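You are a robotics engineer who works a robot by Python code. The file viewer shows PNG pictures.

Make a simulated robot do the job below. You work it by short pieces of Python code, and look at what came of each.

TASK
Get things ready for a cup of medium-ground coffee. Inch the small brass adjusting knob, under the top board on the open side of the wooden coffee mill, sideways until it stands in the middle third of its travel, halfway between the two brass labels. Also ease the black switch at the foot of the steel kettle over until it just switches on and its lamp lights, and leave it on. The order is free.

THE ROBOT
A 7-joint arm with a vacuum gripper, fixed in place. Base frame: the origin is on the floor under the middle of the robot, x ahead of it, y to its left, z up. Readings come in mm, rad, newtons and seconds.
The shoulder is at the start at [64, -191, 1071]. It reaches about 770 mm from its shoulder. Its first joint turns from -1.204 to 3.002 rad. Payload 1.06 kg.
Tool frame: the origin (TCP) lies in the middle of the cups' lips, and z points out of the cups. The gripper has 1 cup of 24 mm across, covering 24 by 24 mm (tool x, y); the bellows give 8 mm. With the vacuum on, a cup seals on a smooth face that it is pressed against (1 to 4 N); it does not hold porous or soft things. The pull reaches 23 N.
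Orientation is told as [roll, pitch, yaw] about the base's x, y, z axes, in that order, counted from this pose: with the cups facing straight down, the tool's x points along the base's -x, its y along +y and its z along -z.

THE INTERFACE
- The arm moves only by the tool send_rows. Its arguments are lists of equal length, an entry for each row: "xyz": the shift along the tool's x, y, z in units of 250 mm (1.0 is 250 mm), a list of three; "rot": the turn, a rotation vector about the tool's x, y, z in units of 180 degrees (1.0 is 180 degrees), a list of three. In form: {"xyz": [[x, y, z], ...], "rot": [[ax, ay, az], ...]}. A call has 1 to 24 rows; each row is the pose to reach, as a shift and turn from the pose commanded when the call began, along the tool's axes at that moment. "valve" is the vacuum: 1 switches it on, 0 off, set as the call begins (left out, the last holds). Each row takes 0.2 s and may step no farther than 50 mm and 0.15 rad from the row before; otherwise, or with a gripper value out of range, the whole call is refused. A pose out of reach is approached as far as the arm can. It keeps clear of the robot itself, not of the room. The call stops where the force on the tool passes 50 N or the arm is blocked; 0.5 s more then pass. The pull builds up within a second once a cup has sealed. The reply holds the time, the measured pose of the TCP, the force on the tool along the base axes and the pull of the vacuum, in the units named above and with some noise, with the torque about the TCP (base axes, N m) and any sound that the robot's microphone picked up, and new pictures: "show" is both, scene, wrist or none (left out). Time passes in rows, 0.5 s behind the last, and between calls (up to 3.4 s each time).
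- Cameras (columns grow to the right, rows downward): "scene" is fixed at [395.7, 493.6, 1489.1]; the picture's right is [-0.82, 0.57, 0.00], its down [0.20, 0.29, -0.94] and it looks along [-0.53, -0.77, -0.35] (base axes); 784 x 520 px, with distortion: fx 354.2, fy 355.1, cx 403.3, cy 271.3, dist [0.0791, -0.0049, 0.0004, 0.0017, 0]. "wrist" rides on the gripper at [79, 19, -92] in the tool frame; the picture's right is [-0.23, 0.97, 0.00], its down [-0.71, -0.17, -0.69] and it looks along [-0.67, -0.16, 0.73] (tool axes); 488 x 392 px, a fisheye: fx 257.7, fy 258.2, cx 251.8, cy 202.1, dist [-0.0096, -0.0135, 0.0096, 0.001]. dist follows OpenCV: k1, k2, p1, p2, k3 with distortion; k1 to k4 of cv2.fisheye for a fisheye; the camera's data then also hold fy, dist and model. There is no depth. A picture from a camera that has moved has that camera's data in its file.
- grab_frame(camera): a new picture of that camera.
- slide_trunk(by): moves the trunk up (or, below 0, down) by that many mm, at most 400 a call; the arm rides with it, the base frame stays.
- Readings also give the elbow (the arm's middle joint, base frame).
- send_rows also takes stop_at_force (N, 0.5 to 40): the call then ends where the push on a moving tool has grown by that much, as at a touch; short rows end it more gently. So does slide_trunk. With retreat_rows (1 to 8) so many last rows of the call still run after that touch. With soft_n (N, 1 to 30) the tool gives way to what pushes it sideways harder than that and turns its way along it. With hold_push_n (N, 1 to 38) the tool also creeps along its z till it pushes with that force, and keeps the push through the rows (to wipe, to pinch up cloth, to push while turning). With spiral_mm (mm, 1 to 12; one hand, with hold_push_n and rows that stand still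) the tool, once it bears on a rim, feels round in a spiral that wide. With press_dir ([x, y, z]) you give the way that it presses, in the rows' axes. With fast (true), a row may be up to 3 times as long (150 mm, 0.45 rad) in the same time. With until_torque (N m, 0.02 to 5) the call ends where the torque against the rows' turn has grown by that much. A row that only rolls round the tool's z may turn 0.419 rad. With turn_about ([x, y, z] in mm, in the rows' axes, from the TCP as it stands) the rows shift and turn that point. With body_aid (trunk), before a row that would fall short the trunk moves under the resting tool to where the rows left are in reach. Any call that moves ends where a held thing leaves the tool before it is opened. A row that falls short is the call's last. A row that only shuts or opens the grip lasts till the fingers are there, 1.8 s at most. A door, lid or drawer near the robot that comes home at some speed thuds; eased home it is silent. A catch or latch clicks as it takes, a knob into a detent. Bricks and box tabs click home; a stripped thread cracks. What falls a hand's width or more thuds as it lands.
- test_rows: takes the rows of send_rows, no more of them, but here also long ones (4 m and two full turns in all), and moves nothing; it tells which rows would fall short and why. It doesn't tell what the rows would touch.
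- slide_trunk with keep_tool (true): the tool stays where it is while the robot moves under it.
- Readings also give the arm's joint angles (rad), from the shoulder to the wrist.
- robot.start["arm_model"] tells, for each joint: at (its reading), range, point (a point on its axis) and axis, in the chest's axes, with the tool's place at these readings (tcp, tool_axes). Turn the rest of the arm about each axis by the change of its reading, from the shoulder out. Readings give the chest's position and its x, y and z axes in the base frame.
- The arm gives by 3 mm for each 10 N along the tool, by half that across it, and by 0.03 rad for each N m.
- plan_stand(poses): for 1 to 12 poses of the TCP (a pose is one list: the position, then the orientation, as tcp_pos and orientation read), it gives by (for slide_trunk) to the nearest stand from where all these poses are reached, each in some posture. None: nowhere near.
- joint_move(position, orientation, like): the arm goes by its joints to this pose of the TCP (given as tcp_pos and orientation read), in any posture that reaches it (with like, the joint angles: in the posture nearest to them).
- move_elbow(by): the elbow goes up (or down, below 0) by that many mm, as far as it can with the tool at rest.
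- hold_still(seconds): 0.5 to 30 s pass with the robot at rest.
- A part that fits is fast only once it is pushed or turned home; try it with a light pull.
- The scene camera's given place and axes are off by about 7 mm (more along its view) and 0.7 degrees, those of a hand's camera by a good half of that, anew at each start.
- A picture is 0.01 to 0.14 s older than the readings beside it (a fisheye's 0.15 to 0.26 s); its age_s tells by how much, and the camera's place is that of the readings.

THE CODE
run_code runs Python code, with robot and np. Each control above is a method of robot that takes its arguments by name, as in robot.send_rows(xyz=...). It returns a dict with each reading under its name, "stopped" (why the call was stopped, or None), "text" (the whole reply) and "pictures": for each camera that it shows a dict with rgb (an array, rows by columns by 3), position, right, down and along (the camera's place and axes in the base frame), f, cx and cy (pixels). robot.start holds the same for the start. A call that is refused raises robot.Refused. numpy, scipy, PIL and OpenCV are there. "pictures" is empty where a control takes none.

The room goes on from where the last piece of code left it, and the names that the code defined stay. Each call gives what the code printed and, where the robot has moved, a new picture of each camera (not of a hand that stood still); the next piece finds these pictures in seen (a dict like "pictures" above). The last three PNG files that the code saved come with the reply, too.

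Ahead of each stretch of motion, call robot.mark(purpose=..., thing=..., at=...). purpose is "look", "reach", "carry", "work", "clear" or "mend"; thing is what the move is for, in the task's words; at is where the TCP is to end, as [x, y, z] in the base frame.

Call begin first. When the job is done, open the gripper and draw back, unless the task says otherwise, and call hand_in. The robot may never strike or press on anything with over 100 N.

Request:
begin()

```text
The code runs in /workdir/runs/start0.
time_s: 0.0
tcp_pos: [185.5, -259.2, 1218.1]
orientation: [0.001, -0.001, 0.002]
contact_force: [0.1, -0.4, 0.3]
moment: [-0.02, 0.02, -0.01]
pull: 0.1
joint angles: [0.972, 2.269, 0.323, 1.908, -0.585, 2.011, -2.627]
elbow: [-1.8, -413.5, 1261.6]
trunk travel left (down, up): [-366.0, 127.0]
chest position: [47.7, 0.2, 1081.9]
chest axes: [[0.8796, 0.0, -0.4757], [0.0, 1.0, 0.0], [0.4757, 0.0, 0.8796]]
at 0 s; pictures: scene, wrist
```

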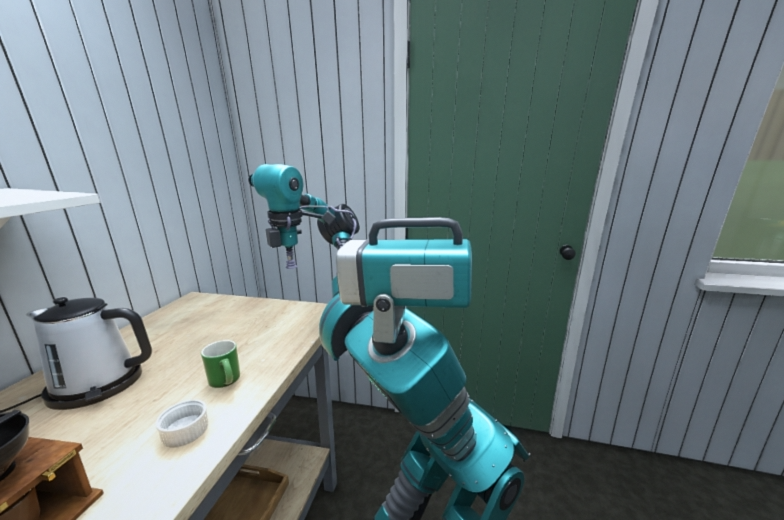

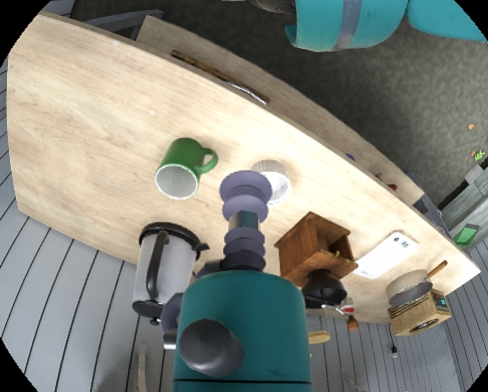

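```python
import cv2, json
from PIL import Image
s=robot.start
for k,v in s.items():
    if k!='pictures': print(k, v)
for c,p in s['pictures'].items():
    print(c,{k:v for k,v in p.items() if k!='rgb'})
def save(p,name,box=None,sc=3):
    im=Image.fromarray(p['rgb'])
    if box: im=im.crop(box)
    im=im.resize((int(im.width*sc),int(im.height*sc)),Image.BICUBIC)
    im.save(name)
save(s['pictures']['scene'],'a.png',(0,270,260,520),4)
save(s['pictures']['wrist'],'b.png',(110,150,400,360),4)
```

```text
stopped None
text time_s: 0.0
tcp_pos: [185.5, -259.2, 1218.1]
orientation: [0.001, -0.001, 0.002]
contact_force: [0.1, -0.4, 0.3]
moment: [-0.02, 0.02, -0.01]
pull: 0.1
joint angles: [0.972, 2.269, 0.323, 1.908, -0.585, 2.011, -2.627]
elbow: [-1.8, -413.5, 1261.6]
trunk travel left (down, up): [-366.0, 127.0]
chest position: [47.7, 0.2, 1081.9]
chest axes: [[0.8796, 0.0, -0.4757], [0.0, 1.0, 0.0], [0.4757, 0.0, 0.8796]]
time_s 0.0
tcp_pos [185.5, -259.2, 1218.1]
orientation [0.001, -0.001, 0.002]
contact_force [0.1, -0.4, 0.3]
moment [-0.02, 0.02, -0.01]
pull 0.1
joint angles [0.972, 2.269, 0.323, 1.908, -0.585, 2.011, -2.627]
elbow [-1.8, -413.5, 1261.6]
trunk travel left (down, up) [-366.0, 127.0]
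chest position [47.7, 0.2, 1081.9]
chest axes [[0.8796, 0.0, -0.4757], [0.0, 1.0, 0.0], [0.4757, 0.0, 0.8796]]
arm_model {'at': [0.97267, 2.2698, 0.32341, 1.90764, -0.58434, 2.00992, -2.62672], 'range': [[-1.15192, 2.96706], [-0.40143, 2.56563], [-2.56563, 2.56563], [0.03491, 2.51327], [-2.86234, 2.86234], [-2.00713, 2.00713], [-3.00197, 3.00197]], 'point': [[20.0, -124.4, 0.0], [20.0, -191.4, 0.0], [-28.1, -260.7, 32.8], [-130.8, -416.4, 135.7], [-98.4, -395.5, 221.0], [-31.4, -259.4, 348.9], [-5.2, -259.4, 300.5]], 'axis': [[0.0, -1.0, 0.0], [-0.563, 0.0, -0.8264], [-0.5318, -0.7655, 0.3623], [-0.7788, 0.6101, 0.146], [0.4898, 0.446, 0.7491], [-0.4334, 0.8701, -0.2347], [0.4764, 0.0001, -0.8792]], 'slides': [False, False, False, False, False, False, False], 'tcp': [55.7, -259.4, 188.0], 'tool_axes': [[-0.8792, -0.0004, -0.4764], [-0.0004, 1.0, -0.0001], [0.4764, 0.0001, -0.8792]]}
scene {'position': array([ 395.7,  493.6, 1489.1]), 'right': array([-0.825 ,  0.5651,  0.    ]), 'down': array([ 0.1971,  0.2878, -0.9372]), 'along': array([-0.5296, -0.7732, -0.3489]), 'f': 354.2, 'cx': 403.3, 'cy': 271.3, 'fy': 355.1, 'dist': array([ 0.0791, -0.0049,  0.0004,  0.0017,  0.    ]), 'model': 'radial', 'age_s': 0.062}
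wrist {'position': array([ 107. , -241.6, 1311.5]), 'right': array([0.2351, 0.9719, 0.0013]), 'down': array([ 0.7064, -0.1717,  0.6867]), 'along': array([ 0.6677, -0.1605, -0.727 ]), 'f': 257.7, 'cx': 251.8, 'cy': 202.1, 'fy': 258.2, 'dist': array([-0.0096, -0.0135,  0.0096,  0.001 ]), 'model': 'fisheye', 'age_s': 0.194}
at 0 s; pictures: a.png, b.png
```

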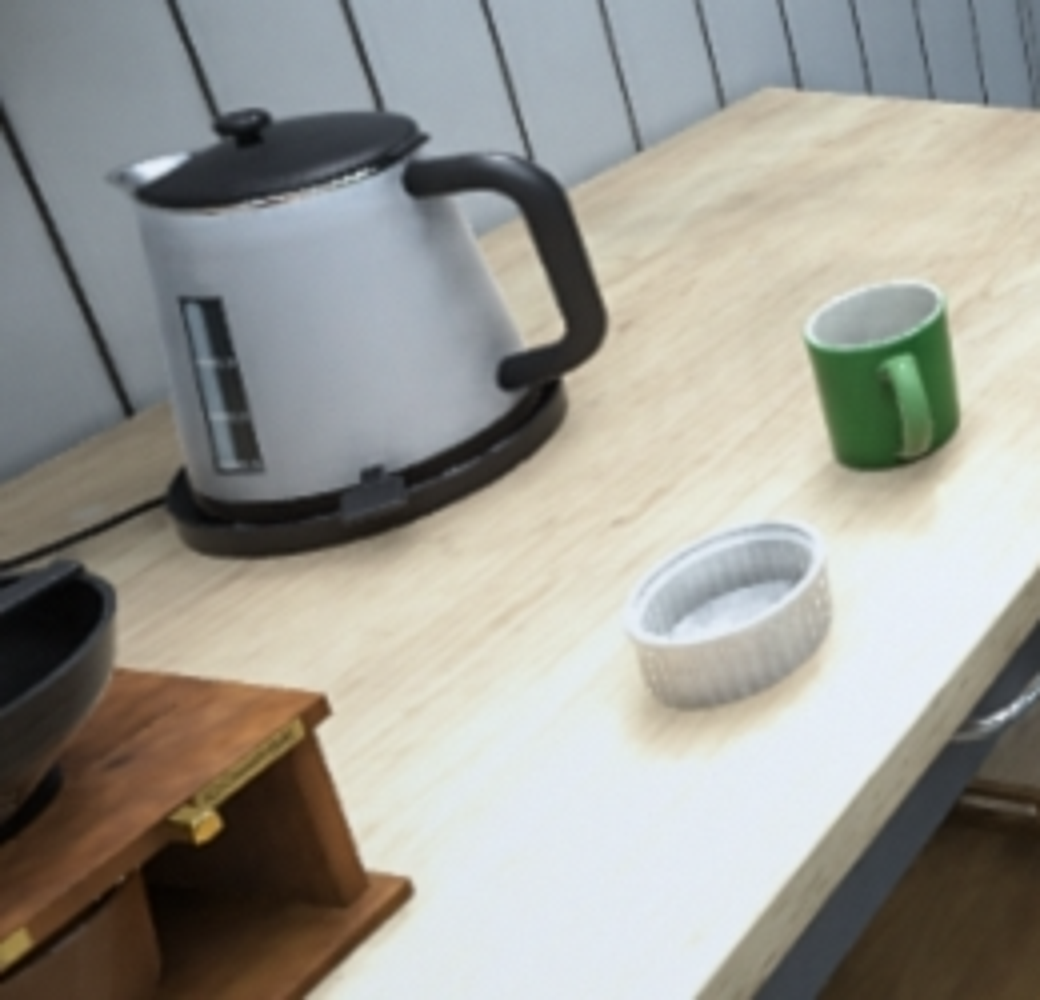

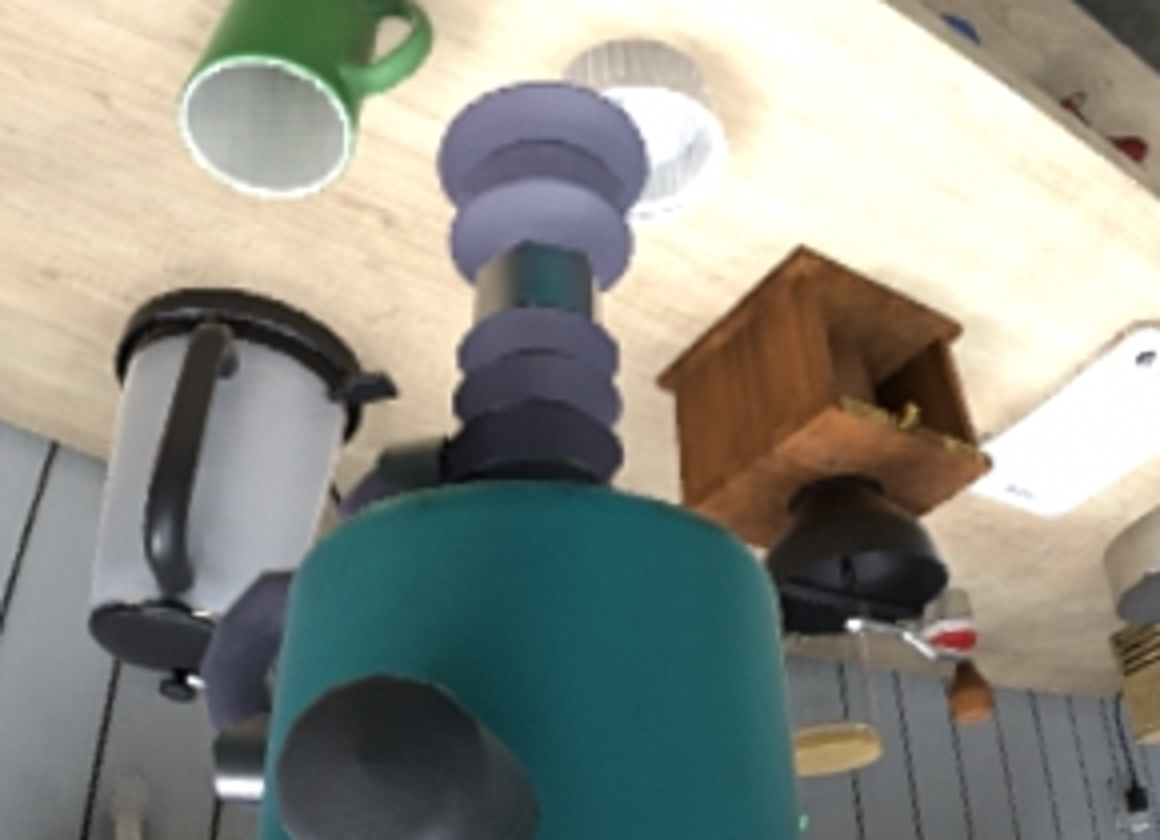

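```python
from scipy.spatial.transform import Rotation as Rot
from PIL import ImageDraw
np.set_printoptions(precision=3,suppress=True)
def K(p): return np.array([[p['f'],0,p['cx']],[0,p['fy'],p['cy']],[0,0,1.]])
def Rc(p): return np.array([p['right'],p['down'],p['along']])
def ray(p,uv):
    uv=np.array(uv,float).reshape(1,1,2)
    if p['model']=='fisheye':
        x=(uv[0,0,0]-p['cx'])/p['f']; y=(uv[0,0,1]-p['cy'])/p['fy']; td=np.hypot(x,y); t=td;k=p['dist']
        for i in range(30): t=td/(1+k[0]*t**2+k[1]*t**4+k[2]*t**6+k[3]*t**8)
        d=np.array([x/td*np.sin(t),y/td*np.sin(t),np.cos(t)])
    else:
        n=cv2.undistortPoints(uv,K(p),np.array(p['dist']))[0,0]; d=np.array([n[0],n[1],1.])
    d=Rc(p).T@d
    return np.array(p['position'],float),d/np.linalg.norm(d)
def proj(p,X):
    X=np.array(X,float).reshape(-1,3); c=(X-p['position'])@Rc(p).T
    if p['model']=='fisheye':
        r=np.hypot(c[:,0],c[:,1]); t=np.arctan2(r,c[:,2]);k=p['dist']; td=t*(1+k[0]*t**2+k[1]*t**4+k[2]*t**6+k[3]*t**8)
        return np.c_[p['cx']+p['f']*td*c[:,0]/r,p['cy']+p['fy']*td*c[:,1]/r]
    return cv2.projectPoints(c,np.zeros(3),np.zeros(3),K(p),np.array(p['dist']))[0][:,0]
def tri(*obs):
    A=np.zeros((3,3));b=np.zeros(3);rs=[]
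    for p,uv in obs:
        o,d=ray(p,uv);M=np.eye(3)-np.outer(d,d);A+=M;b+=M@o;rs.append((o,M))
    X=np.linalg.solve(A,b)
    return X,[round(float(np.linalg.norm(M@(X-o))),1) for o,M in rs]
def atz(p,uv,z):
    o,d=ray(p,uv);return o+d*(z-o[2])/d[2]
def avg(cam,n=8):
    fs=[]
    for i in range(n):
        r=robot.grab_frame(camera=cam); fs.append(r['pictures'][cam])
    p=dict(fs[-1]); p['rgb']=np.mean([f['rgb'].astype(float) for f in fs],0).round().astype(np.uint8)
    for k in ['position','right','down','along']: p[k]=np.mean([f[k] for f in fs],0)
    return p
def zoom(p,name,box,sc=8,gam=1.0,pts=None,step=10):
    a=p['rgb'].astype(float)/255
    im=Image.fromarray((a**gam*255).astype(np.uint8)).crop(box)
    im=im.resize((int(im.width*sc),int(im.height*sc)),Image.BICUBIC)
    d=ImageDraw.Draw(im)
    for u in range((box[0]//step+1)*step,box[2],step):
        x=(u-box[0]+.5)*sc; d.line([x,0,x,8],fill='red'); d.text((x+2,8),str(u),fill='red')
        for v in range((box[1]//step+1)*step,box[3],step):
            y=(v-box[1]+.5)*sc; d.ellipse([x-1,y-1,x+1,y+1],fill='red')
    for v in range((box[1]//step+1)*step,box[3],step):
        y=(v-box[1]+.5)*sc; d.line([0,y,8,y],fill='red'); d.text((10,y-5),str(v),fill='red')
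    if pts is not None:
        for u,v in pts:
            x=(u-box[0]+.5)*sc;y=(v-box[1]+.5)*sc; d.ellipse([x-3,y-3,x+3,y+3],outline='cyan')
    im.save(name)
S0=avg('scene');W0=avg('wrist')
zoom(S0,'a.png',(0,420,120,520),9,0.8)
zoom(W0,'b.png',(265,200,375,310),9,0.8)
zoom(W0,'c.png',(125,210,235,330),8,0.6)
print(robot.grab_frame(camera='scene')['text'])
```

```text
taken
at 0 s; pictures: a.png, b.png, c.png
```

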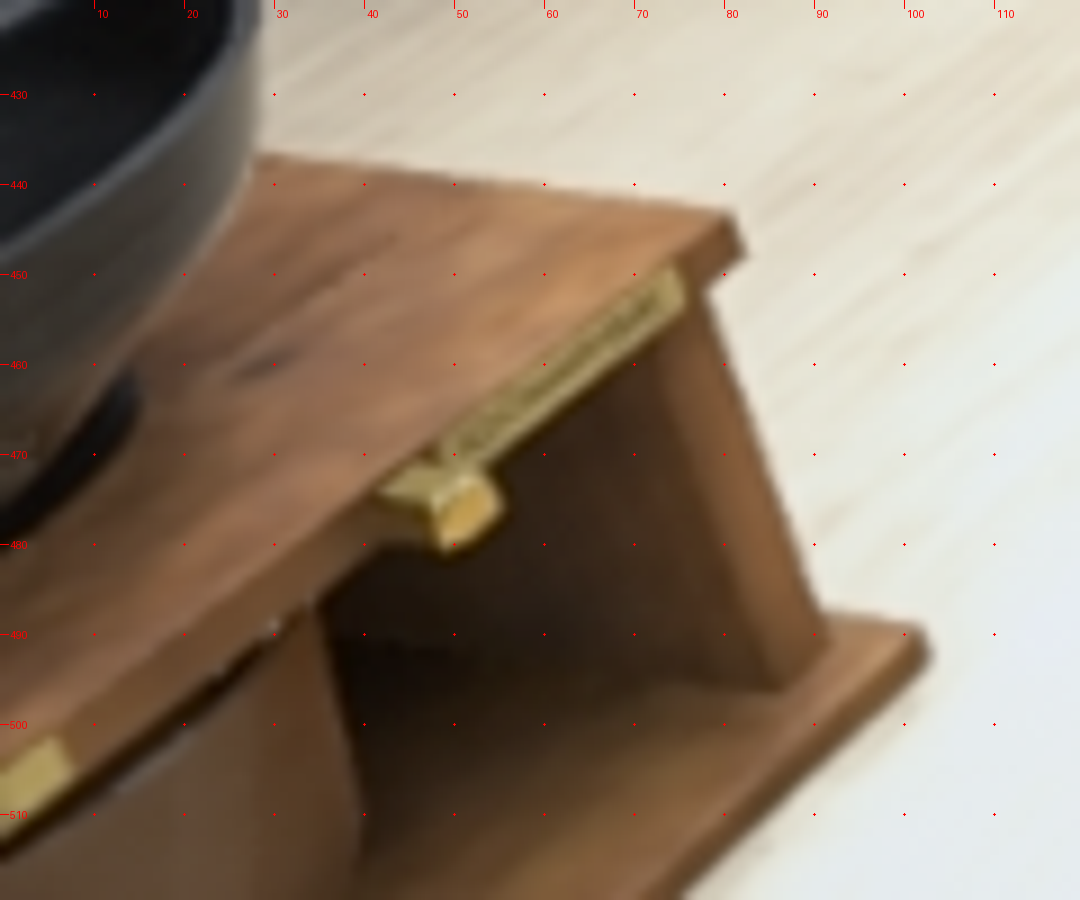

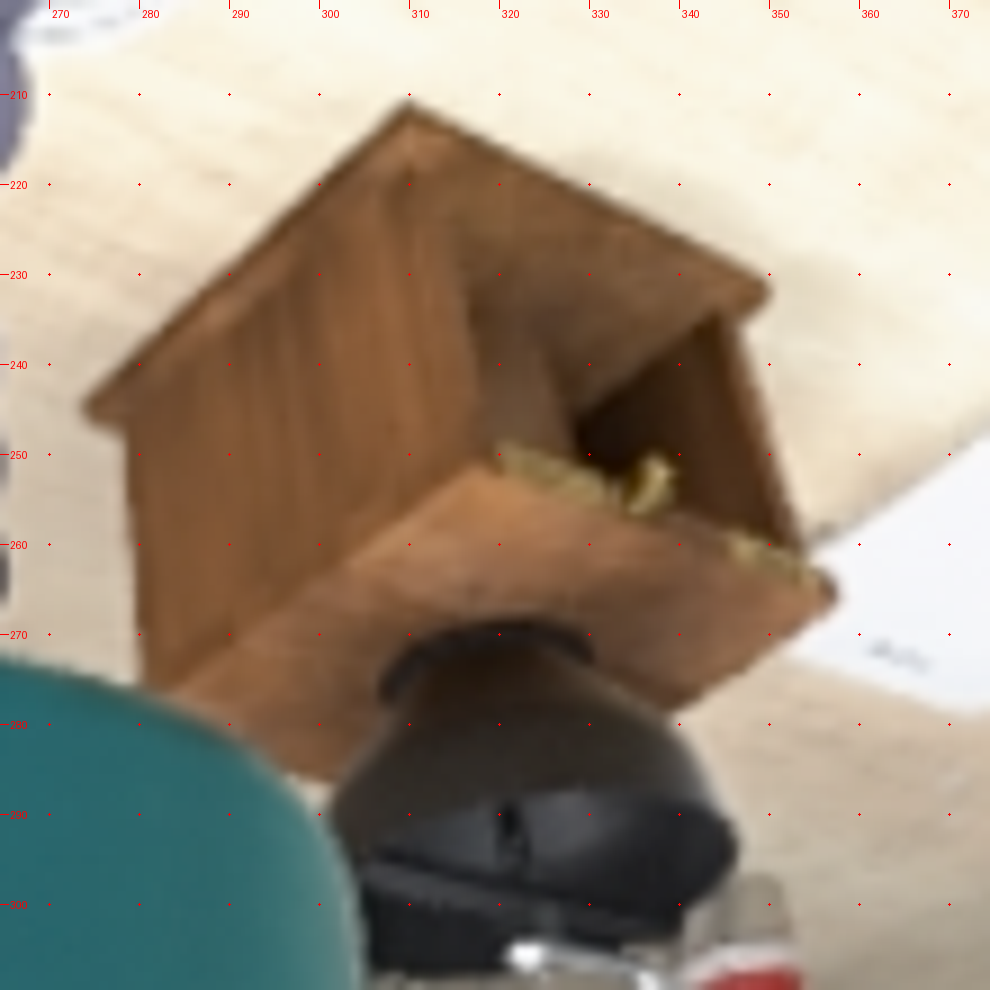

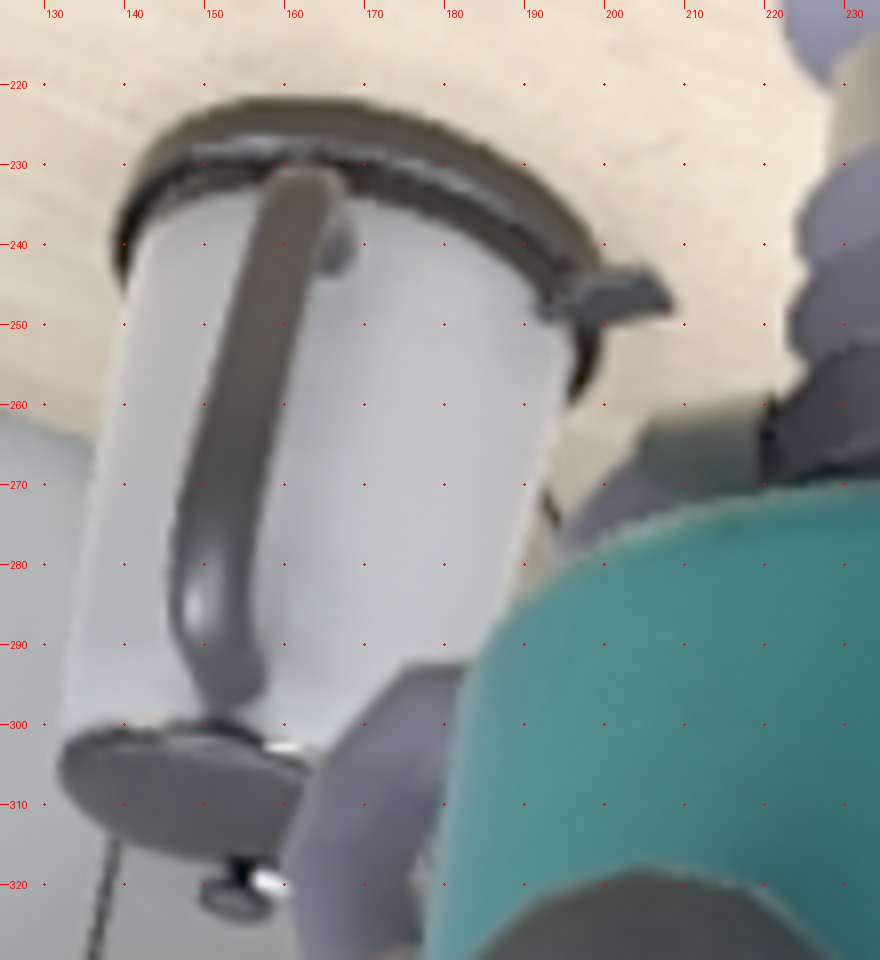

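```python
zoom(S0,'a.png',(20,285,160,420),7,0.55)
zoom(S0,'b.png',(235,150,375,290),7,0.8)
P={'top corner':((80.5,443),(317,251.5)),'base corner':((101.5,489),(310,212)),'knob':((51.5,476.5),(337.5,251.5)),
'lab1 outer':((74.8,451),(320.5,250.5)),'lab1 inner':((48.5,471),(333,255.5)),'lab2 inner':((6.5,504),(346,260)),
'switch':((94,394),(204,246)),'lidknob':((60.5,300),(154,322)),'mug':((219,348),(176.5,181.5)),'ramekin':((182,416),(270,187.5)),'tablecorner':((191,292),(18,210))}
for k,(a,b) in P.items(): print(k,*tri((S0,a),(W0,b)))
zoom(W0,'c.png',(0,0,488,392),2.5,1,step=50)
```

```text
top corner [ 561.074 -210.647 1004.42 ] [1.2, 1.2]
base corner [ 554.337 -209.479  897.917] [3.4, 3.4]
knob [ 588.342 -164.098  996.679] [2.1, 2.1]
lab1 outer [ 567.803 -202.44   999.054] [1.4, 1.4]
lab1 inner [ 592.661 -174.983 1001.066] [1.1, 1.1]
lab2 inner [ 627.764 -142.474  998.018] [1.4, 1.4]
switch [ 578.889 -479.025  930.51 ] [3.0, 3.0]
lidknob [ 601.435 -596.597 1124.702] [3.1, 3.1]
mug [ 332.667 -425.671  985.301] [1.5, 1.5]
ramekin [ 429.39  -283.233  931.088] [2.0, 2.0]
tablecorner [  342.636 -1105.545   895.145] [2.8, 2.8]
at 0 s; pictures: a.png, b.png, c.png
```

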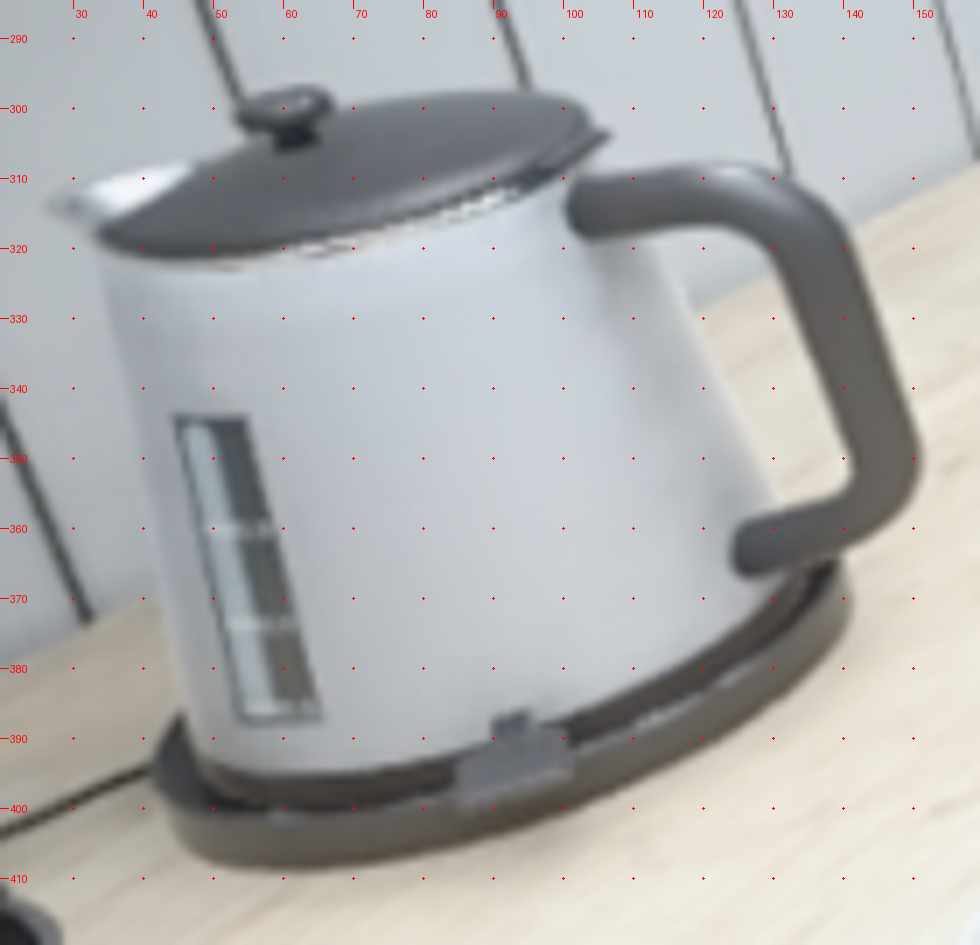

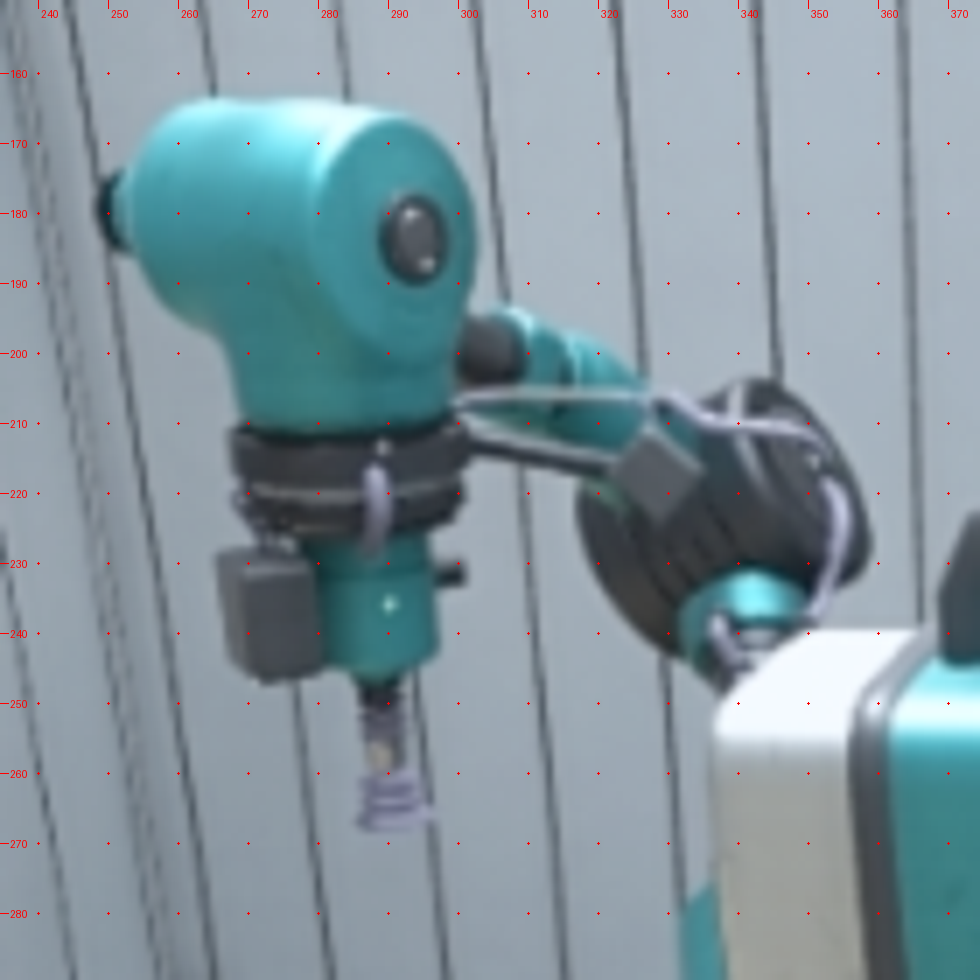

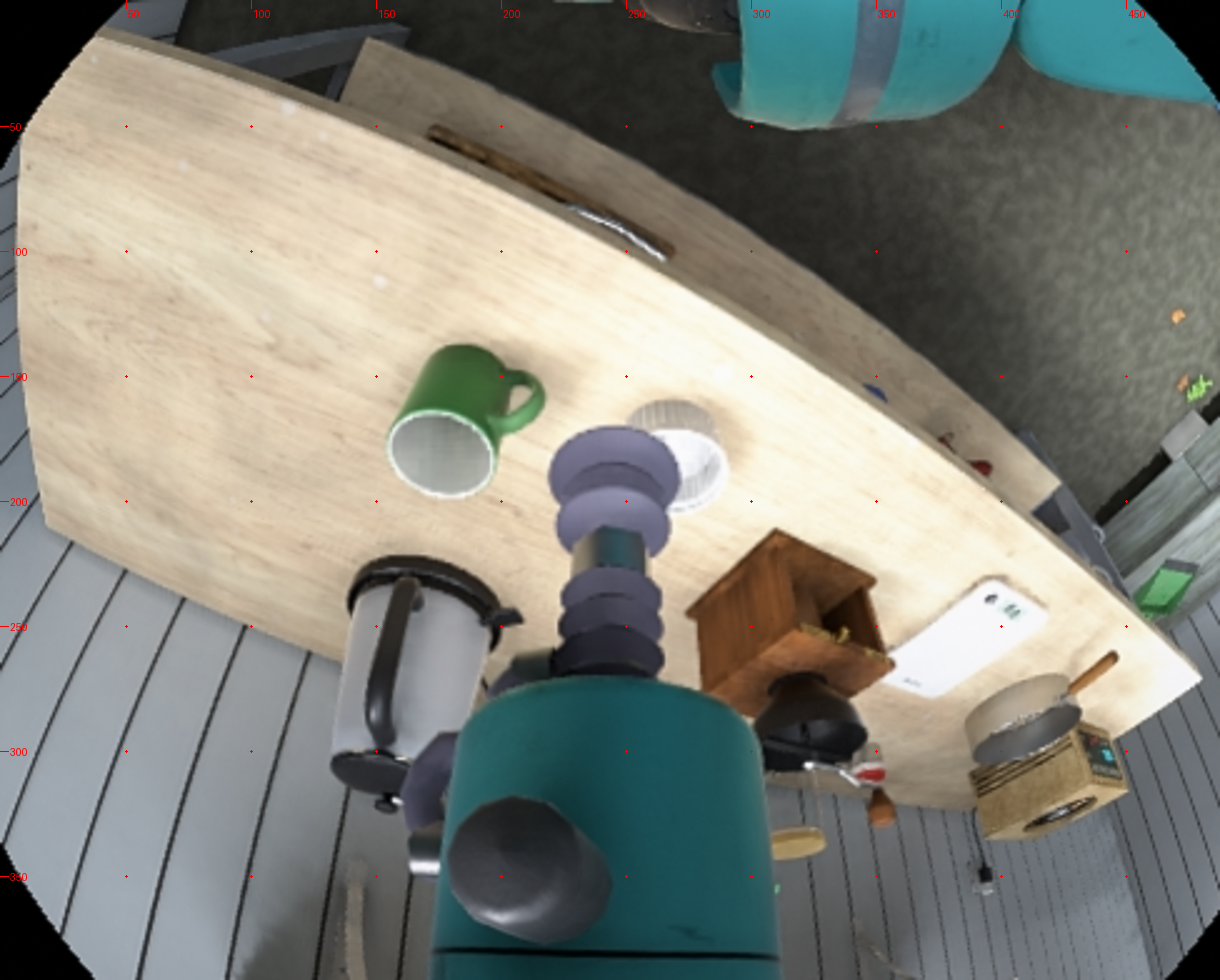

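```python
for uv in [(191,292),(30,374),(0,390),(327,303),(320,345),(189,519)]: print('table',uv,atz(S0,uv,892))
for uv in [(317,251.5),(357.5,266),(281,278),(339,279)]: print('top',uv,atz(W0,uv,1004))
for uv in [(310,212),(350,232),(273.5,245)]: print('base',uv,atz(W0,uv,900))
for uv in [(80.5,443),(28,436.5),(0,505)]: print('topS',uv,atz(S0,uv,1004))
for z in [1300,1350,1400,1450]: print('shelf',z,atz(S0,(97,193),z),atz(S0,(0,188),z),atz(S0,(0,204),z))
for uv in [(42,398),(60,408),(100,400),(130,383),(141,371)]: print('kbase',atz(S0,uv,892))
for uv in [(139,238),(147,225),(162,222),(185,228),(199,242)]: print('kbaseW',atz(W0,uv,892))
for uv in [(84.5,394),(86,399),(101,395),(100,389),(92,387)]: print('sw',atz(S0,uv,930))
for uv in [(199,243),(206,243),(209,248),(200,250),(192,248)]: print('swW',atz(W0,uv,930))
print('tcp in scene',proj(S0,s['tcp_pos']),'in wrist',proj(W0,s['tcp_pos']))
print('handle',tri((S0,(135,317)),(W0,(151,285))),tri((S0,(146,353)),(W0,(161,234))))
am=s['arm_model']
def fk(q,r):
    C=np.array(r['chest axes']).T; c=np.array(r['chest position'])
    R=np.eye(3);t=np.zeros(3);pts=[]
    for i in range(7):
        p=np.array(am['point'][i]);a=np.array(am['axis'][i]);a=a/np.linalg.norm(a)
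        pts.append(C@(R@p+t)+c)
        Ri=Rot.from_rotvec(a*(q[i]-am['at'][i])).as_matrix()
        t=R@(p-Ri@p)+t;R=R@Ri
    return C@(R@np.array(am['tcp'])+t)+c, C@R@np.array(am['tool_axes']).T, np.array(pts)
print(fk(s['joint angles'],s))
```

```text
table (191, 292) [  343.076 -1121.648   892.   ]
table (30, 374) [ 728.07  -749.727  892.   ]
table (0, 390) [ 769.242 -704.611  892.   ]
table (327, 303) [ -66.952 -706.767  892.   ]
table (320, 345) [  69.428 -438.321  892.   ]
table (189, 519) [441.425 -66.501 892.   ]
top (317, 251.5) [ 559.702 -210.226 1004.   ]
top (357.5, 266) [ 653.678 -112.748 1004.   ]
top (281, 278) [ 647.625 -300.227 1004.   ]
top (339, 279) [ 702.127 -157.454 1004.   ]
base (310, 212) [ 547.588 -208.475  900.   ]
base (350, 232) [ 651.019 -106.728  900.   ]
base (273.5, 245) [ 649.814 -313.307  900.   ]
topS (80.5, 443) [ 562.182 -213.057 1004.   ]
topS (28, 436.5) [ 631.224 -283.54  1004.   ]
topS (0, 505) [ 632.539 -139.991 1004.   ]
shelf 1300 [  530.447 -1121.059  1300.   ] [  783.457 -1371.154  1300.   ] [ 710.675 -965.291 1300.   ]
shelf 1350 [ 494.818 -694.127 1350.   ] [ 680.93  -878.094 1350.   ] [ 627.392 -579.545 1350.   ]
shelf 1400 [ 459.19  -267.194 1400.   ] [ 578.403 -385.033 1400.   ] [ 544.11  -193.799 1400.   ]
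shelf 1450 [ 423.561  159.739 1450.   ] [ 475.876  108.027 1450.   ] [ 460.827  191.947 1450.   ]
kbase [ 686.766 -605.898  892.   ]
kbase [ 648.967 -535.794  892.   ]
kbase [ 580.979 -516.098  892.   ]
kbase [ 527.357 -552.055  892.   ]
kbase [ 505.537 -596.734  892.   ]
kbaseW [ 552.117 -675.357  892.   ]
kbaseW [ 507.438 -619.774  892.   ]
kbaseW [ 505.809 -571.613  892.   ]
kbaseW [ 540.12 -520.84  892.  ]
kbaseW [ 602.053 -507.002  892.   ]
sw [ 597.784 -497.909  930.   ]
sw [ 593.364 -474.309  930.   ]
sw [ 568.806 -471.642  930.   ]
sw [ 572.23  -499.432  930.   ]
sw [ 587.126 -519.446  930.   ]
swW [ 560.985 -484.53   930.   ]
swW [ 564.593 -467.186  930.   ]
swW [ 585.638 -467.261  930.   ]
swW [ 589.057 -493.432  930.   ]
swW [ 576.894 -510.744  930.   ]
tcp in scene [[289.297 269.452]] in wrist [[254.369 190.234]]
handle (array([ 483.903, -535.884, 1080.138]), [6.8, 6.8]) (array([ 479.56 , -542.273,  963.339]), [4.4, 4.4])
(array([ 186.139, -259.467, 1220.481]), array([[-1.   , -0.001, -0.001],
       [-0.001,  1.   , -0.   ],
       [ 0.001, -0.   , -1.   ]]), array([[  65.292, -124.2  , 1072.386],
       [  65.292, -191.2  , 1072.386],
       [  38.646, -260.547, 1124.087],
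       [  -2.581, -416.368, 1263.363],
       [  66.56 , -395.483, 1322.91 ],
       [ 186.404, -259.386, 1403.442],
       [ 186.324, -259.411, 1348.406]]))
at 0 s; pictures: none, as the robot has not moved
```

```python
R0=np.diag([-1.,1,-1])
def Rof(r): return Rot.from_euler('xyz',r['orientation']).as_matrix()@R0
def eul(R): return Rot.from_matrix(R@R0.T).as_euler('xyz')
Z=np.array([0,0,1.])
O=np.array([561,-211,1004.]);u=np.array([.70,.714,0]);u/=np.linalg.norm(u);n=np.cross(Z,u)
def toolR(out,alpha,yaw):
    ax=np.cross(Z,out)
    return Rot.from_rotvec(ax*np.radians(alpha)).as_matrix()@Rot.from_euler('z',np.radians(yaw)).as_matrix()@R0
def rows(p0,Ra,poses):
    return dict(xyz=[(Ra.T@(p-p0)/250).tolist() for p,R in poses],rot=[(Rot.from_matrix(Ra.T@R).as_rotvec()/np.pi).tolist() for p,R in poses])
def path(p0,Ra,p1,Rb,N,via=()):
    from math import comb
    C=[p0,*via,p1];m=len(C)-1;rv=Rot.from_matrix(Ra.T@Rb).as_rotvec();out=[]
    for i in range(1,N+1):
        t=i/N;t=.75*(1-np.cos(np.pi*t))/2+.25*t
        out.append((sum(comb(m,k)*t**k*(1-t)**(m-k)*np.array(C[k],float) for k in range(m+1)),Ra@Rot.from_rotvec(rv*t).as_matrix()))
    return out
Rm=toolR(n,55,-31)
pc=O+u*30+n*9-Z*7
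pre=pc-Rm[:,2]*60
print(Rm,eul(Rm),pc,pre,'cam',pre+Rm@[79,19,-92])
p0=np.array(s['tcp_pos']);Ra=Rof(s)
pp=path(p0,Ra,pre,Rm,14)
print(robot.test_rows(**rows(p0,Ra,pp+[(pc,Rm),(pc+u*25,Rm)]))['text'])
ko=np.array([-.13,.99,0]);ko/=np.linalg.norm(ko)
Rk=toolR(ko,20,-15);pk=np.array([578,-479,930.])
print(robot.plan_stand(poses=[[*pre,*eul(Rm)],[*pc,*eul(Rm)],[*pk,*eul(Rk)]]))
print(robot.test_rows(**rows(p0,Ra,pp+[(pc,Rm),(pre,Rm),(np.array([500,-300,1060]),Rk),(pk-Rk[:,2]*60,Rk),(pk-Z*15,Rk)]))['text'])
for z in (1100,1130,1160): print('crank',atz(W0,(352,322),z),atz(W0,(323,306),z-35))
```

```text
[[-0.561  0.586  0.585]
 [ 0.225  0.788 -0.573]
 [-0.797 -0.19  -0.574]] [-0.32  -0.922 -0.381] [ 575.575 -183.277  997.   ] [ 540.479 -148.869 1031.415] cam [ 453.476  -63.392 1017.625]
would fall short: row 12, 13, 14, 15, 16 (row 12: joint 2, 6 at its end (1 is at the shoulder); short by 9.0 mm and 0.017 rad; another posture of the arm reaches the last pose; with body_aid the robot looks for a place from which the rows are in reach)
{'stopped': None, 'text': 'by: 0.0', 'by': 0.0, 'pictures': {}}
would fall short: row 12, 13, 14, 15, 16, 18, 19 (row 12: joint 2, 6 at its end (1 is at the shoulder); short by 9.0 mm and 0.017 rad; another posture of the arm reaches the last pose; with body_aid the robot looks for a place from which the rows are in reach)
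crank [ 783.764 -134.182 1100.   ] [ 715.398 -208.422 1065.   ]
crank [ 687.769 -149.418 1130.   ] [ 641.354 -212.46  1095.   ]
crank [ 591.774 -164.655 1160.   ] [ 567.309 -216.498 1125.   ]
at 0 s; pictures: scene, wrist
```

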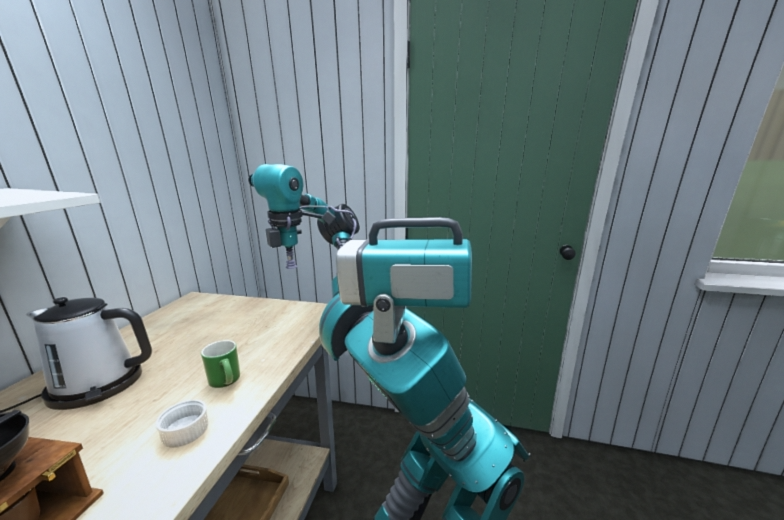

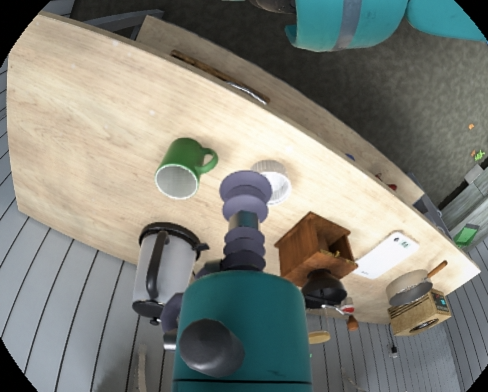

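```python
from scipy.optimize import least_squares
rng=np.array(am['range'])
def ik(p,R,q0,r,ez=None):
    def f(q):
        t,Rq,pts=fk(q,r)
        e=[*(t-p),*(Rot.from_matrix(Rq@R.T).as_rotvec()*300),*((q-q0)*.3)]
        if ez is not None: e.append((pts[3][2]-ez)*.05)
        return e
    o=least_squares(f,np.clip(q0,rng[:,0]+1e-3,rng[:,1]-1e-3),bounds=rng.T)
    return o.x,np.linalg.norm(o.fun[:6]),fk(o.x,r)[2][3]
q0=np.array(s['joint angles'])
for ez in (1260,1220,1180,1140,1100):
    print(ez,*ik(pre,Rm,q0,s,ez)); print('   ',*ik(pc+u*25,Rm,q0,s,ez))
for al in (45,55,65,75):
  for az in (134.4,145,155):
    o=np.array([np.cos(np.radians(az)),np.sin(np.radians(az)),0]);R=toolR(o,al,az-166);pr=pc-R[:,2]*50
    print(al,az,robot.test_rows(**rows(p0,Ra,path(p0,Ra,pr,R,14)+[(pc,R),(pc+u*25,R),(pr+u*20,R)]))['text'][:150])
```

```text
1260 [-0.896  2.566  1.707  1.756 -2.358  1.989 -1.732] 21.31362846224808 [ 328.719 -331.625 1123.994]
    [-1.002  2.566  1.722  1.609 -2.481  1.839 -1.819] 25.080245090382327 [ 332.63  -331.675 1096.341]
1220 [-0.9    2.566  1.713  1.757 -2.362  1.991 -1.735] 21.30025822523504 [ 328.898 -331.643 1123.022]
    [-1.005  2.566  1.726  1.61  -2.485  1.841 -1.821] 25.06916677779205 [ 332.688 -331.692 1095.574]
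1180 [-0.905  2.566  1.718  1.758 -2.366  1.994 -1.738] 21.291338511125385 [ 329.073 -331.662 1122.051]
    [-1.008  2.566  1.731  1.611 -2.488  1.843 -1.823] 25.061067452770956 [ 332.745 -331.709 1094.806]
1140 [-0.909  2.566  1.724  1.758 -2.37   1.997 -1.741] 21.286837829294605 [ 329.244 -331.682 1121.075]
    [-1.012  2.566  1.735  1.611 -2.491  1.845 -1.825] 25.055979074321833 [ 332.799 -331.727 1094.038]
1100 [-0.913  2.566  1.729  1.759 -2.374  2.    -1.743] 21.286809198698258 [ 329.412 -331.702 1120.095]
    [-1.015  2.566  1.74   1.612 -2.495  1.846 -1.828] 25.053889483433075 [ 332.851 -331.745 1093.266]
45 134.4 would fall short: row 13, 14, 15, 16, 17 (row 13: joint 2 at its end (1 is at the shoulder); short by 17.0 mm and 0.035 rad; another posture of the ar
45 145 would fall short: row 16, 17 (row 16: joint 2 at its end (1 is at the shoulder); short by 9.0 mm and 0.0 rad; another posture of the arm reaches the l
45 155 every row is in reach
55 134.4 would fall short: row 12, 13, 14, 15, 16, 17 (row 12: joint 2, 6 at its end (1 is at the shoulder); short by 8.0 mm and 0.017 rad; another posture of 
55 145 would fall short: row 16, 17 (row 16: joint 2 at its end (1 is at the shoulder); short by 8.0 mm and 0.0 rad; another posture of the arm reaches the l
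55 155 every row is in reach
65 134.4 would fall short: row 12, 13, 14, 15, 16, 17 (row 12: joint 2, 6 at its end (1 is at the shoulder); short by 23.0 mm and 0.07 rad; another posture of 
65 145 would fall short: row 16, 17 (row 16: joint 2 at its end (1 is at the shoulder); short by 9.0 mm and 0.0 rad; another posture of the arm reaches the l
65 155 every row is in reach
75 134.4 would fall short: row 11, 12, 13, 14, 15, 16, 17 (row 11: joint 2, 6 at its end (1 is at the shoulder); short by 17.0 mm and 0.052 rad; another postur
75 145 would fall short: row 16, 17 (row 16: joint 2, 5 at its end (1 is at the shoulder); short by 11.0 mm and 0.0 rad; another posture of the arm reaches t
75 155 every row is in reach
at 0 s; pictures: scene, wrist
```

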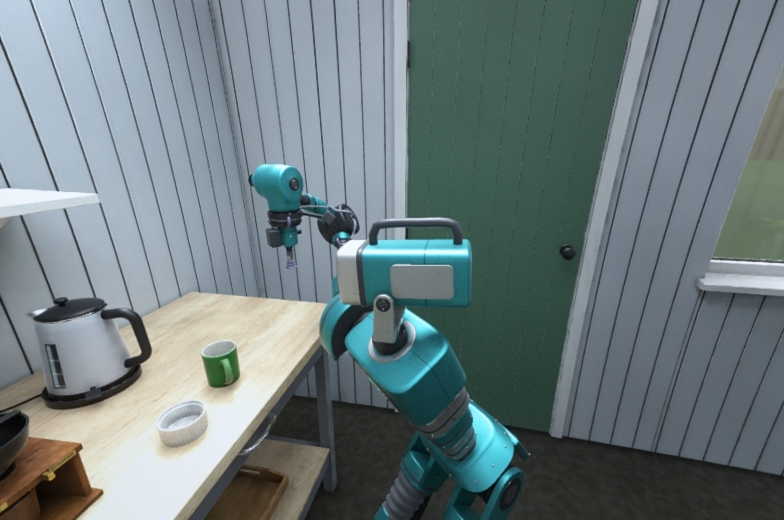

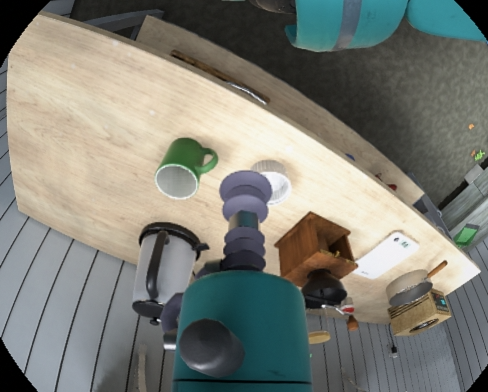

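```python
pc=O+u*30+n*11-Z*7
for al in (30,45,55,62,70):
  for az in (140,148,151):
    o=np.array([np.cos(np.radians(az)),np.sin(np.radians(az)),0]);R=toolR(o,al,az-166);pr=pc-R[:,2]*50
    print(al,az,robot.test_rows(**rows(p0,Ra,path(p0,Ra,pr,R,14)+[(pc,R),(pc+u*25,R),(pr+u*15,R),(np.array([500,-300,1060]),Rk),(pk-Rk[:,2]*60,Rk),(pk-Z*15,Rk)]))['text'][:130])
    print('    ',*ik(pc+u*25,R,q0,s,1200))
zoom(S0,'a.png',(30,455,70,490),24,0.8,step=5)
zoom(W0,'b.png',(315,238,360,273),22,0.8,step=5)
```

```text
30 140 would fall short: row 14, 16, 17, 19, 20 (row 14: joint 2 at its end (1 is at the shoulder); short by 3.0 mm and 0.0 rad; another 
     [-0.891  2.566  1.644  1.343 -1.981  1.675 -1.993] 15.653988434824242 [ 328.902 -331.466 1123.493]
30 148 would fall short: row 16, 17, 19, 20 (row 16: joint 2 at its end (1 is at the shoulder); short by 10.0 mm and 0.0 rad; another pos
     [-0.872  2.566  1.612  1.336 -1.946  1.608 -2.112] 4.976146913542693 [ 328.059 -331.421 1127.779]
30 151 would fall short: row 16, 19, 20 (row 16: joint 2 at its end (1 is at the shoulder); short by 7.0 mm and 0.0 rad; another posture 
     [-0.828  2.566  1.539  1.331 -1.891  1.55  -2.148] 1.6167456878949822 [ 325.905 -331.412 1137.179]
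45 140 would fall short: row 14, 16, 17, 19, 20 (row 14: joint 2 at its end (1 is at the shoulder); short by 7.0 mm and 0.017 rad; anothe
     [-0.946  2.566  1.691  1.514 -2.27   1.741 -1.898] 14.680267775285696 [ 331.052 -331.576 1110.368]
45 148 would fall short: row 17, 19, 20 (row 17: joint 2 at its end (1 is at the shoulder); short by 51.0 mm and 0.0 rad; another posture
     [-0.843  2.566  1.539  1.509 -2.165  1.593 -1.941] 1.1457023991120252 [ 326.841 -331.412 1133.291]
45 151 would fall short: row 19, 20 (row 19: joint 7 at its end (1 is at the shoulder); short by 7.0 mm and 0.0 rad; another posture of t
     [-0.737  2.566  1.381  1.517 -2.068  1.476 -1.931] 0.38440080949139904 [ 320.184 -331.831 1156.23 ]
55 140 would fall short: row 14, 16, 17, 19, 20 (row 14: joint 2, 6 at its end (1 is at the shoulder); short by 13.0 mm and 0.035 rad; an
     [-1.001  2.566  1.721  1.622 -2.478  1.801 -1.865] 15.825159387261957 [ 332.611 -331.671 1096.574]
55 148 would fall short: row 19, 20 (row 19: joint 7 at its end (1 is at the shoulder); short by 7.0 mm and 0.0 rad; another posture of t
     [-0.867  2.566  1.533  1.619 -2.355  1.635 -1.851] 1.0298714378530882 [ 328.257 -331.417 1126.84 ]
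55 151 would fall short: row 19, 20 (row 19: joint 7 at its end (1 is at the shoulder); short by 7.0 mm and 0.0 rad; another posture of t
     [-0.757  2.566  1.38   1.63  -2.267  1.521 -1.815] 0.39129261200035215 [ 321.825 -331.835 1151.061]
62 140 would fall short: row 13, 14, 16, 17, 18, 19, 20 (row 13: joint 2, 6 at its end (1 is at the shoulder); short by 9.0 mm and 0.017 
     [-1.047  2.566  1.739  1.692 -2.633  1.844 -1.86 ] 17.06065036246065 [ 333.388 -331.74  1084.605]
62 148 would fall short: row 19, 20 (row 19: joint 7 at its end (1 is at the shoulder); short by 3.0 mm and 0.0 rad; another posture of t
     [-0.908  2.566  1.551  1.689 -2.508  1.686 -1.814] 1.1685450531377874 [ 330.22  -331.405 1116.348]
62 151 would fall short: row 19, 20 (row 19: joint 7 at its end (1 is at the shoulder); short by 3.0 mm and 0.0 rad; another posture of t
     [-0.794  2.566  1.396  1.7   -2.421  1.577 -1.758] 0.46126284008985996 [ 324.444 -331.764 1142.09 ]
70 140 would fall short: row 13, 14, 16, 17, 18, 19, 20 (row 13: joint 2, 6 at its end (1 is at the shoulder); short by 19.0 mm and 0.07 
     [-1.107  2.566  1.755  1.763 -2.82   1.888 -1.872] 18.559469505853475 [ 333.609 -331.809 1068.988]
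70 148 would fall short: row 17, 19, 20 (row 17: joint 2 at its end (1 is at the shoulder); short by 10.0 mm and 0.0 rad; another posture
     [-0.972  2.566  1.577  1.761 -2.697  1.748 -1.798] 1.4468227518453083 [ 332.388 -331.401 1100.317]
70 151 would fall short: row 19, 20 (row 19: joint 7 at its end (1 is at the shoulder); short by 8.0 mm and 0.0 rad; another posture of t
     [-0.851  2.566  1.42   1.77  -2.606  1.651 -1.718] 0.5870904431350195 [ 327.925 -331.672 1127.781]
at 0 s; pictures: scene, wrist, a.png, b.png
```

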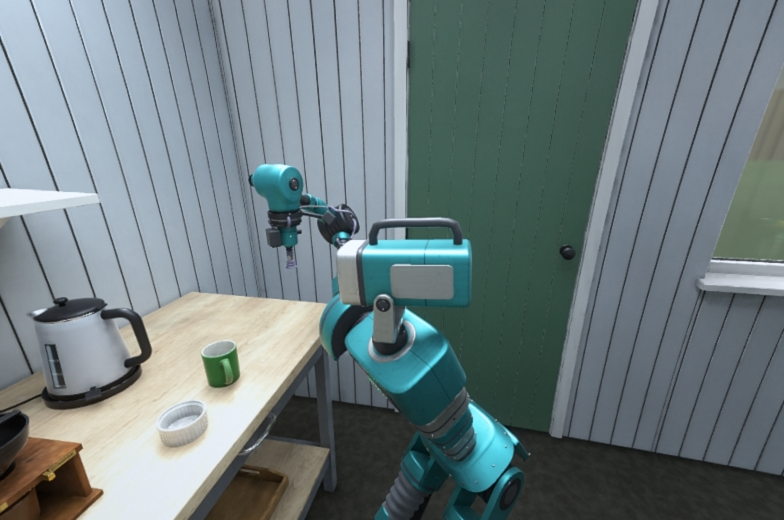

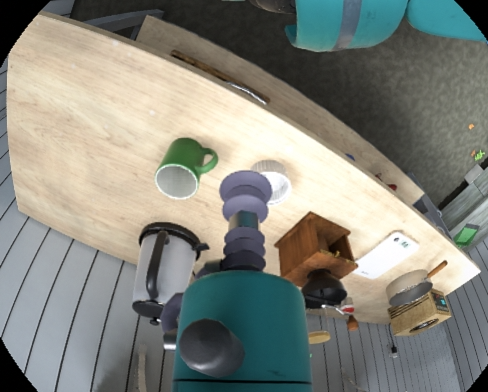

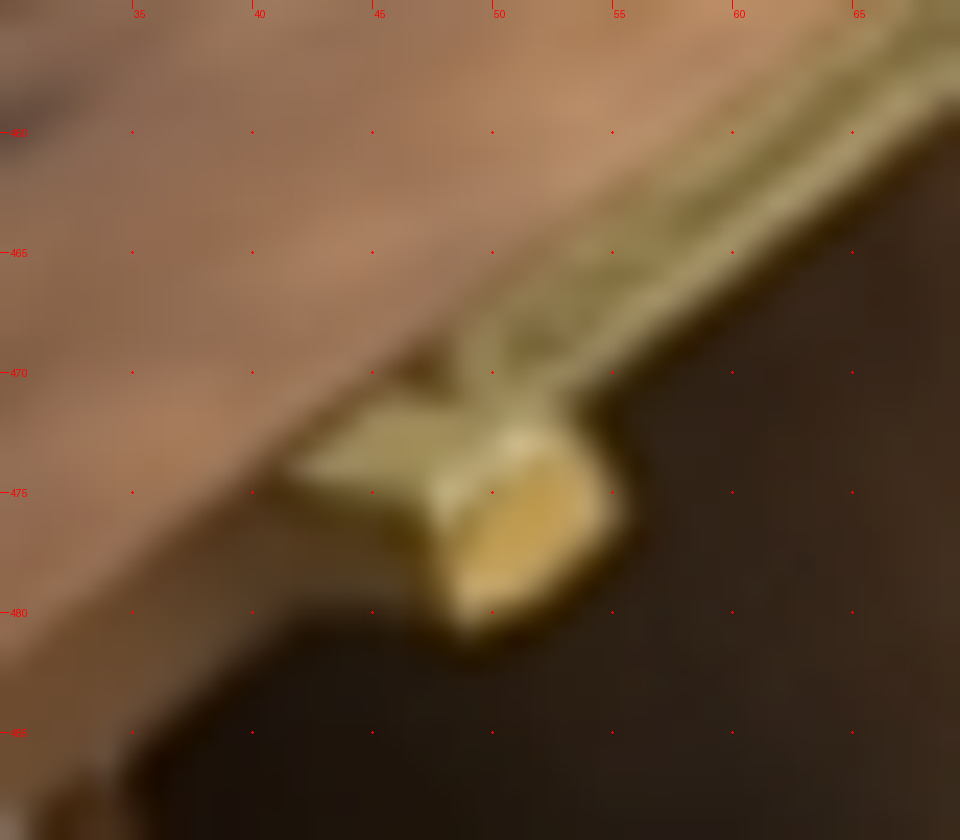

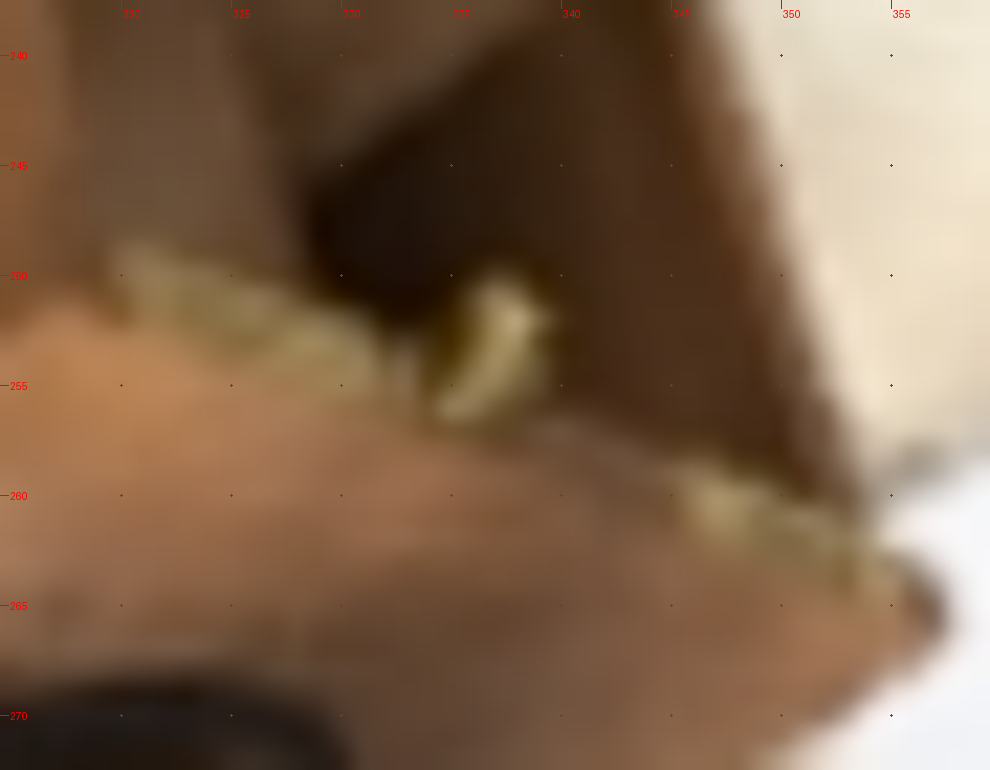

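```python
az=151;o=np.array([np.cos(np.radians(az)),np.sin(np.radians(az)),0]);Rm=toolR(o,58,az-166)
pc=O+u*29+n*11-Z*6
pre=pc-Rm[:,2]*50
robot.mark(purpose='reach',thing='brass adjusting knob of the coffee mill',at=pre.tolist())
r=robot.send_rows(**rows(p0,Ra,path(p0,Ra,pre,Rm,14)),valve=0)
print(r['text']);cp,cR=pre.copy(),Rm.copy();print(cp,eul(cR))
W1=avg('wrist');S1=avg('scene');r1=r
zoom(W1,'a.png',(0,0,488,392),2.5,0.8,step=50)
```

```text
time_s: 3.2
tcp_pos: [537.1, -162.5, 1026.9]
orientation: [-0.367, -0.961, -0.072]
contact_force: [-0.5, 0.4, 0.2]
moment: [0.0, 0.0, 0.02]
pull: 0.1
joint angles: [-0.511, 2.56, 1.203, 1.845, -2.133, 1.56, -1.644]
elbow: [298.1, -334.5, 1202.1]
joints allow a turn about the tool's z of: [5.061, -1.222]
trunk travel left (down, up): [-366.0, 127.0]
chest position: [47.9, 0.2, 1081.6]
chest axes: [[0.8793, 0.0, -0.4762], [0.0, 1.0, 0.0], [0.4762, 0.0, 0.8793]]
[ 536.361 -162.034 1024.496] [-0.369 -0.966 -0.066]
at 3 s; pictures: scene, wrist, a.png
```

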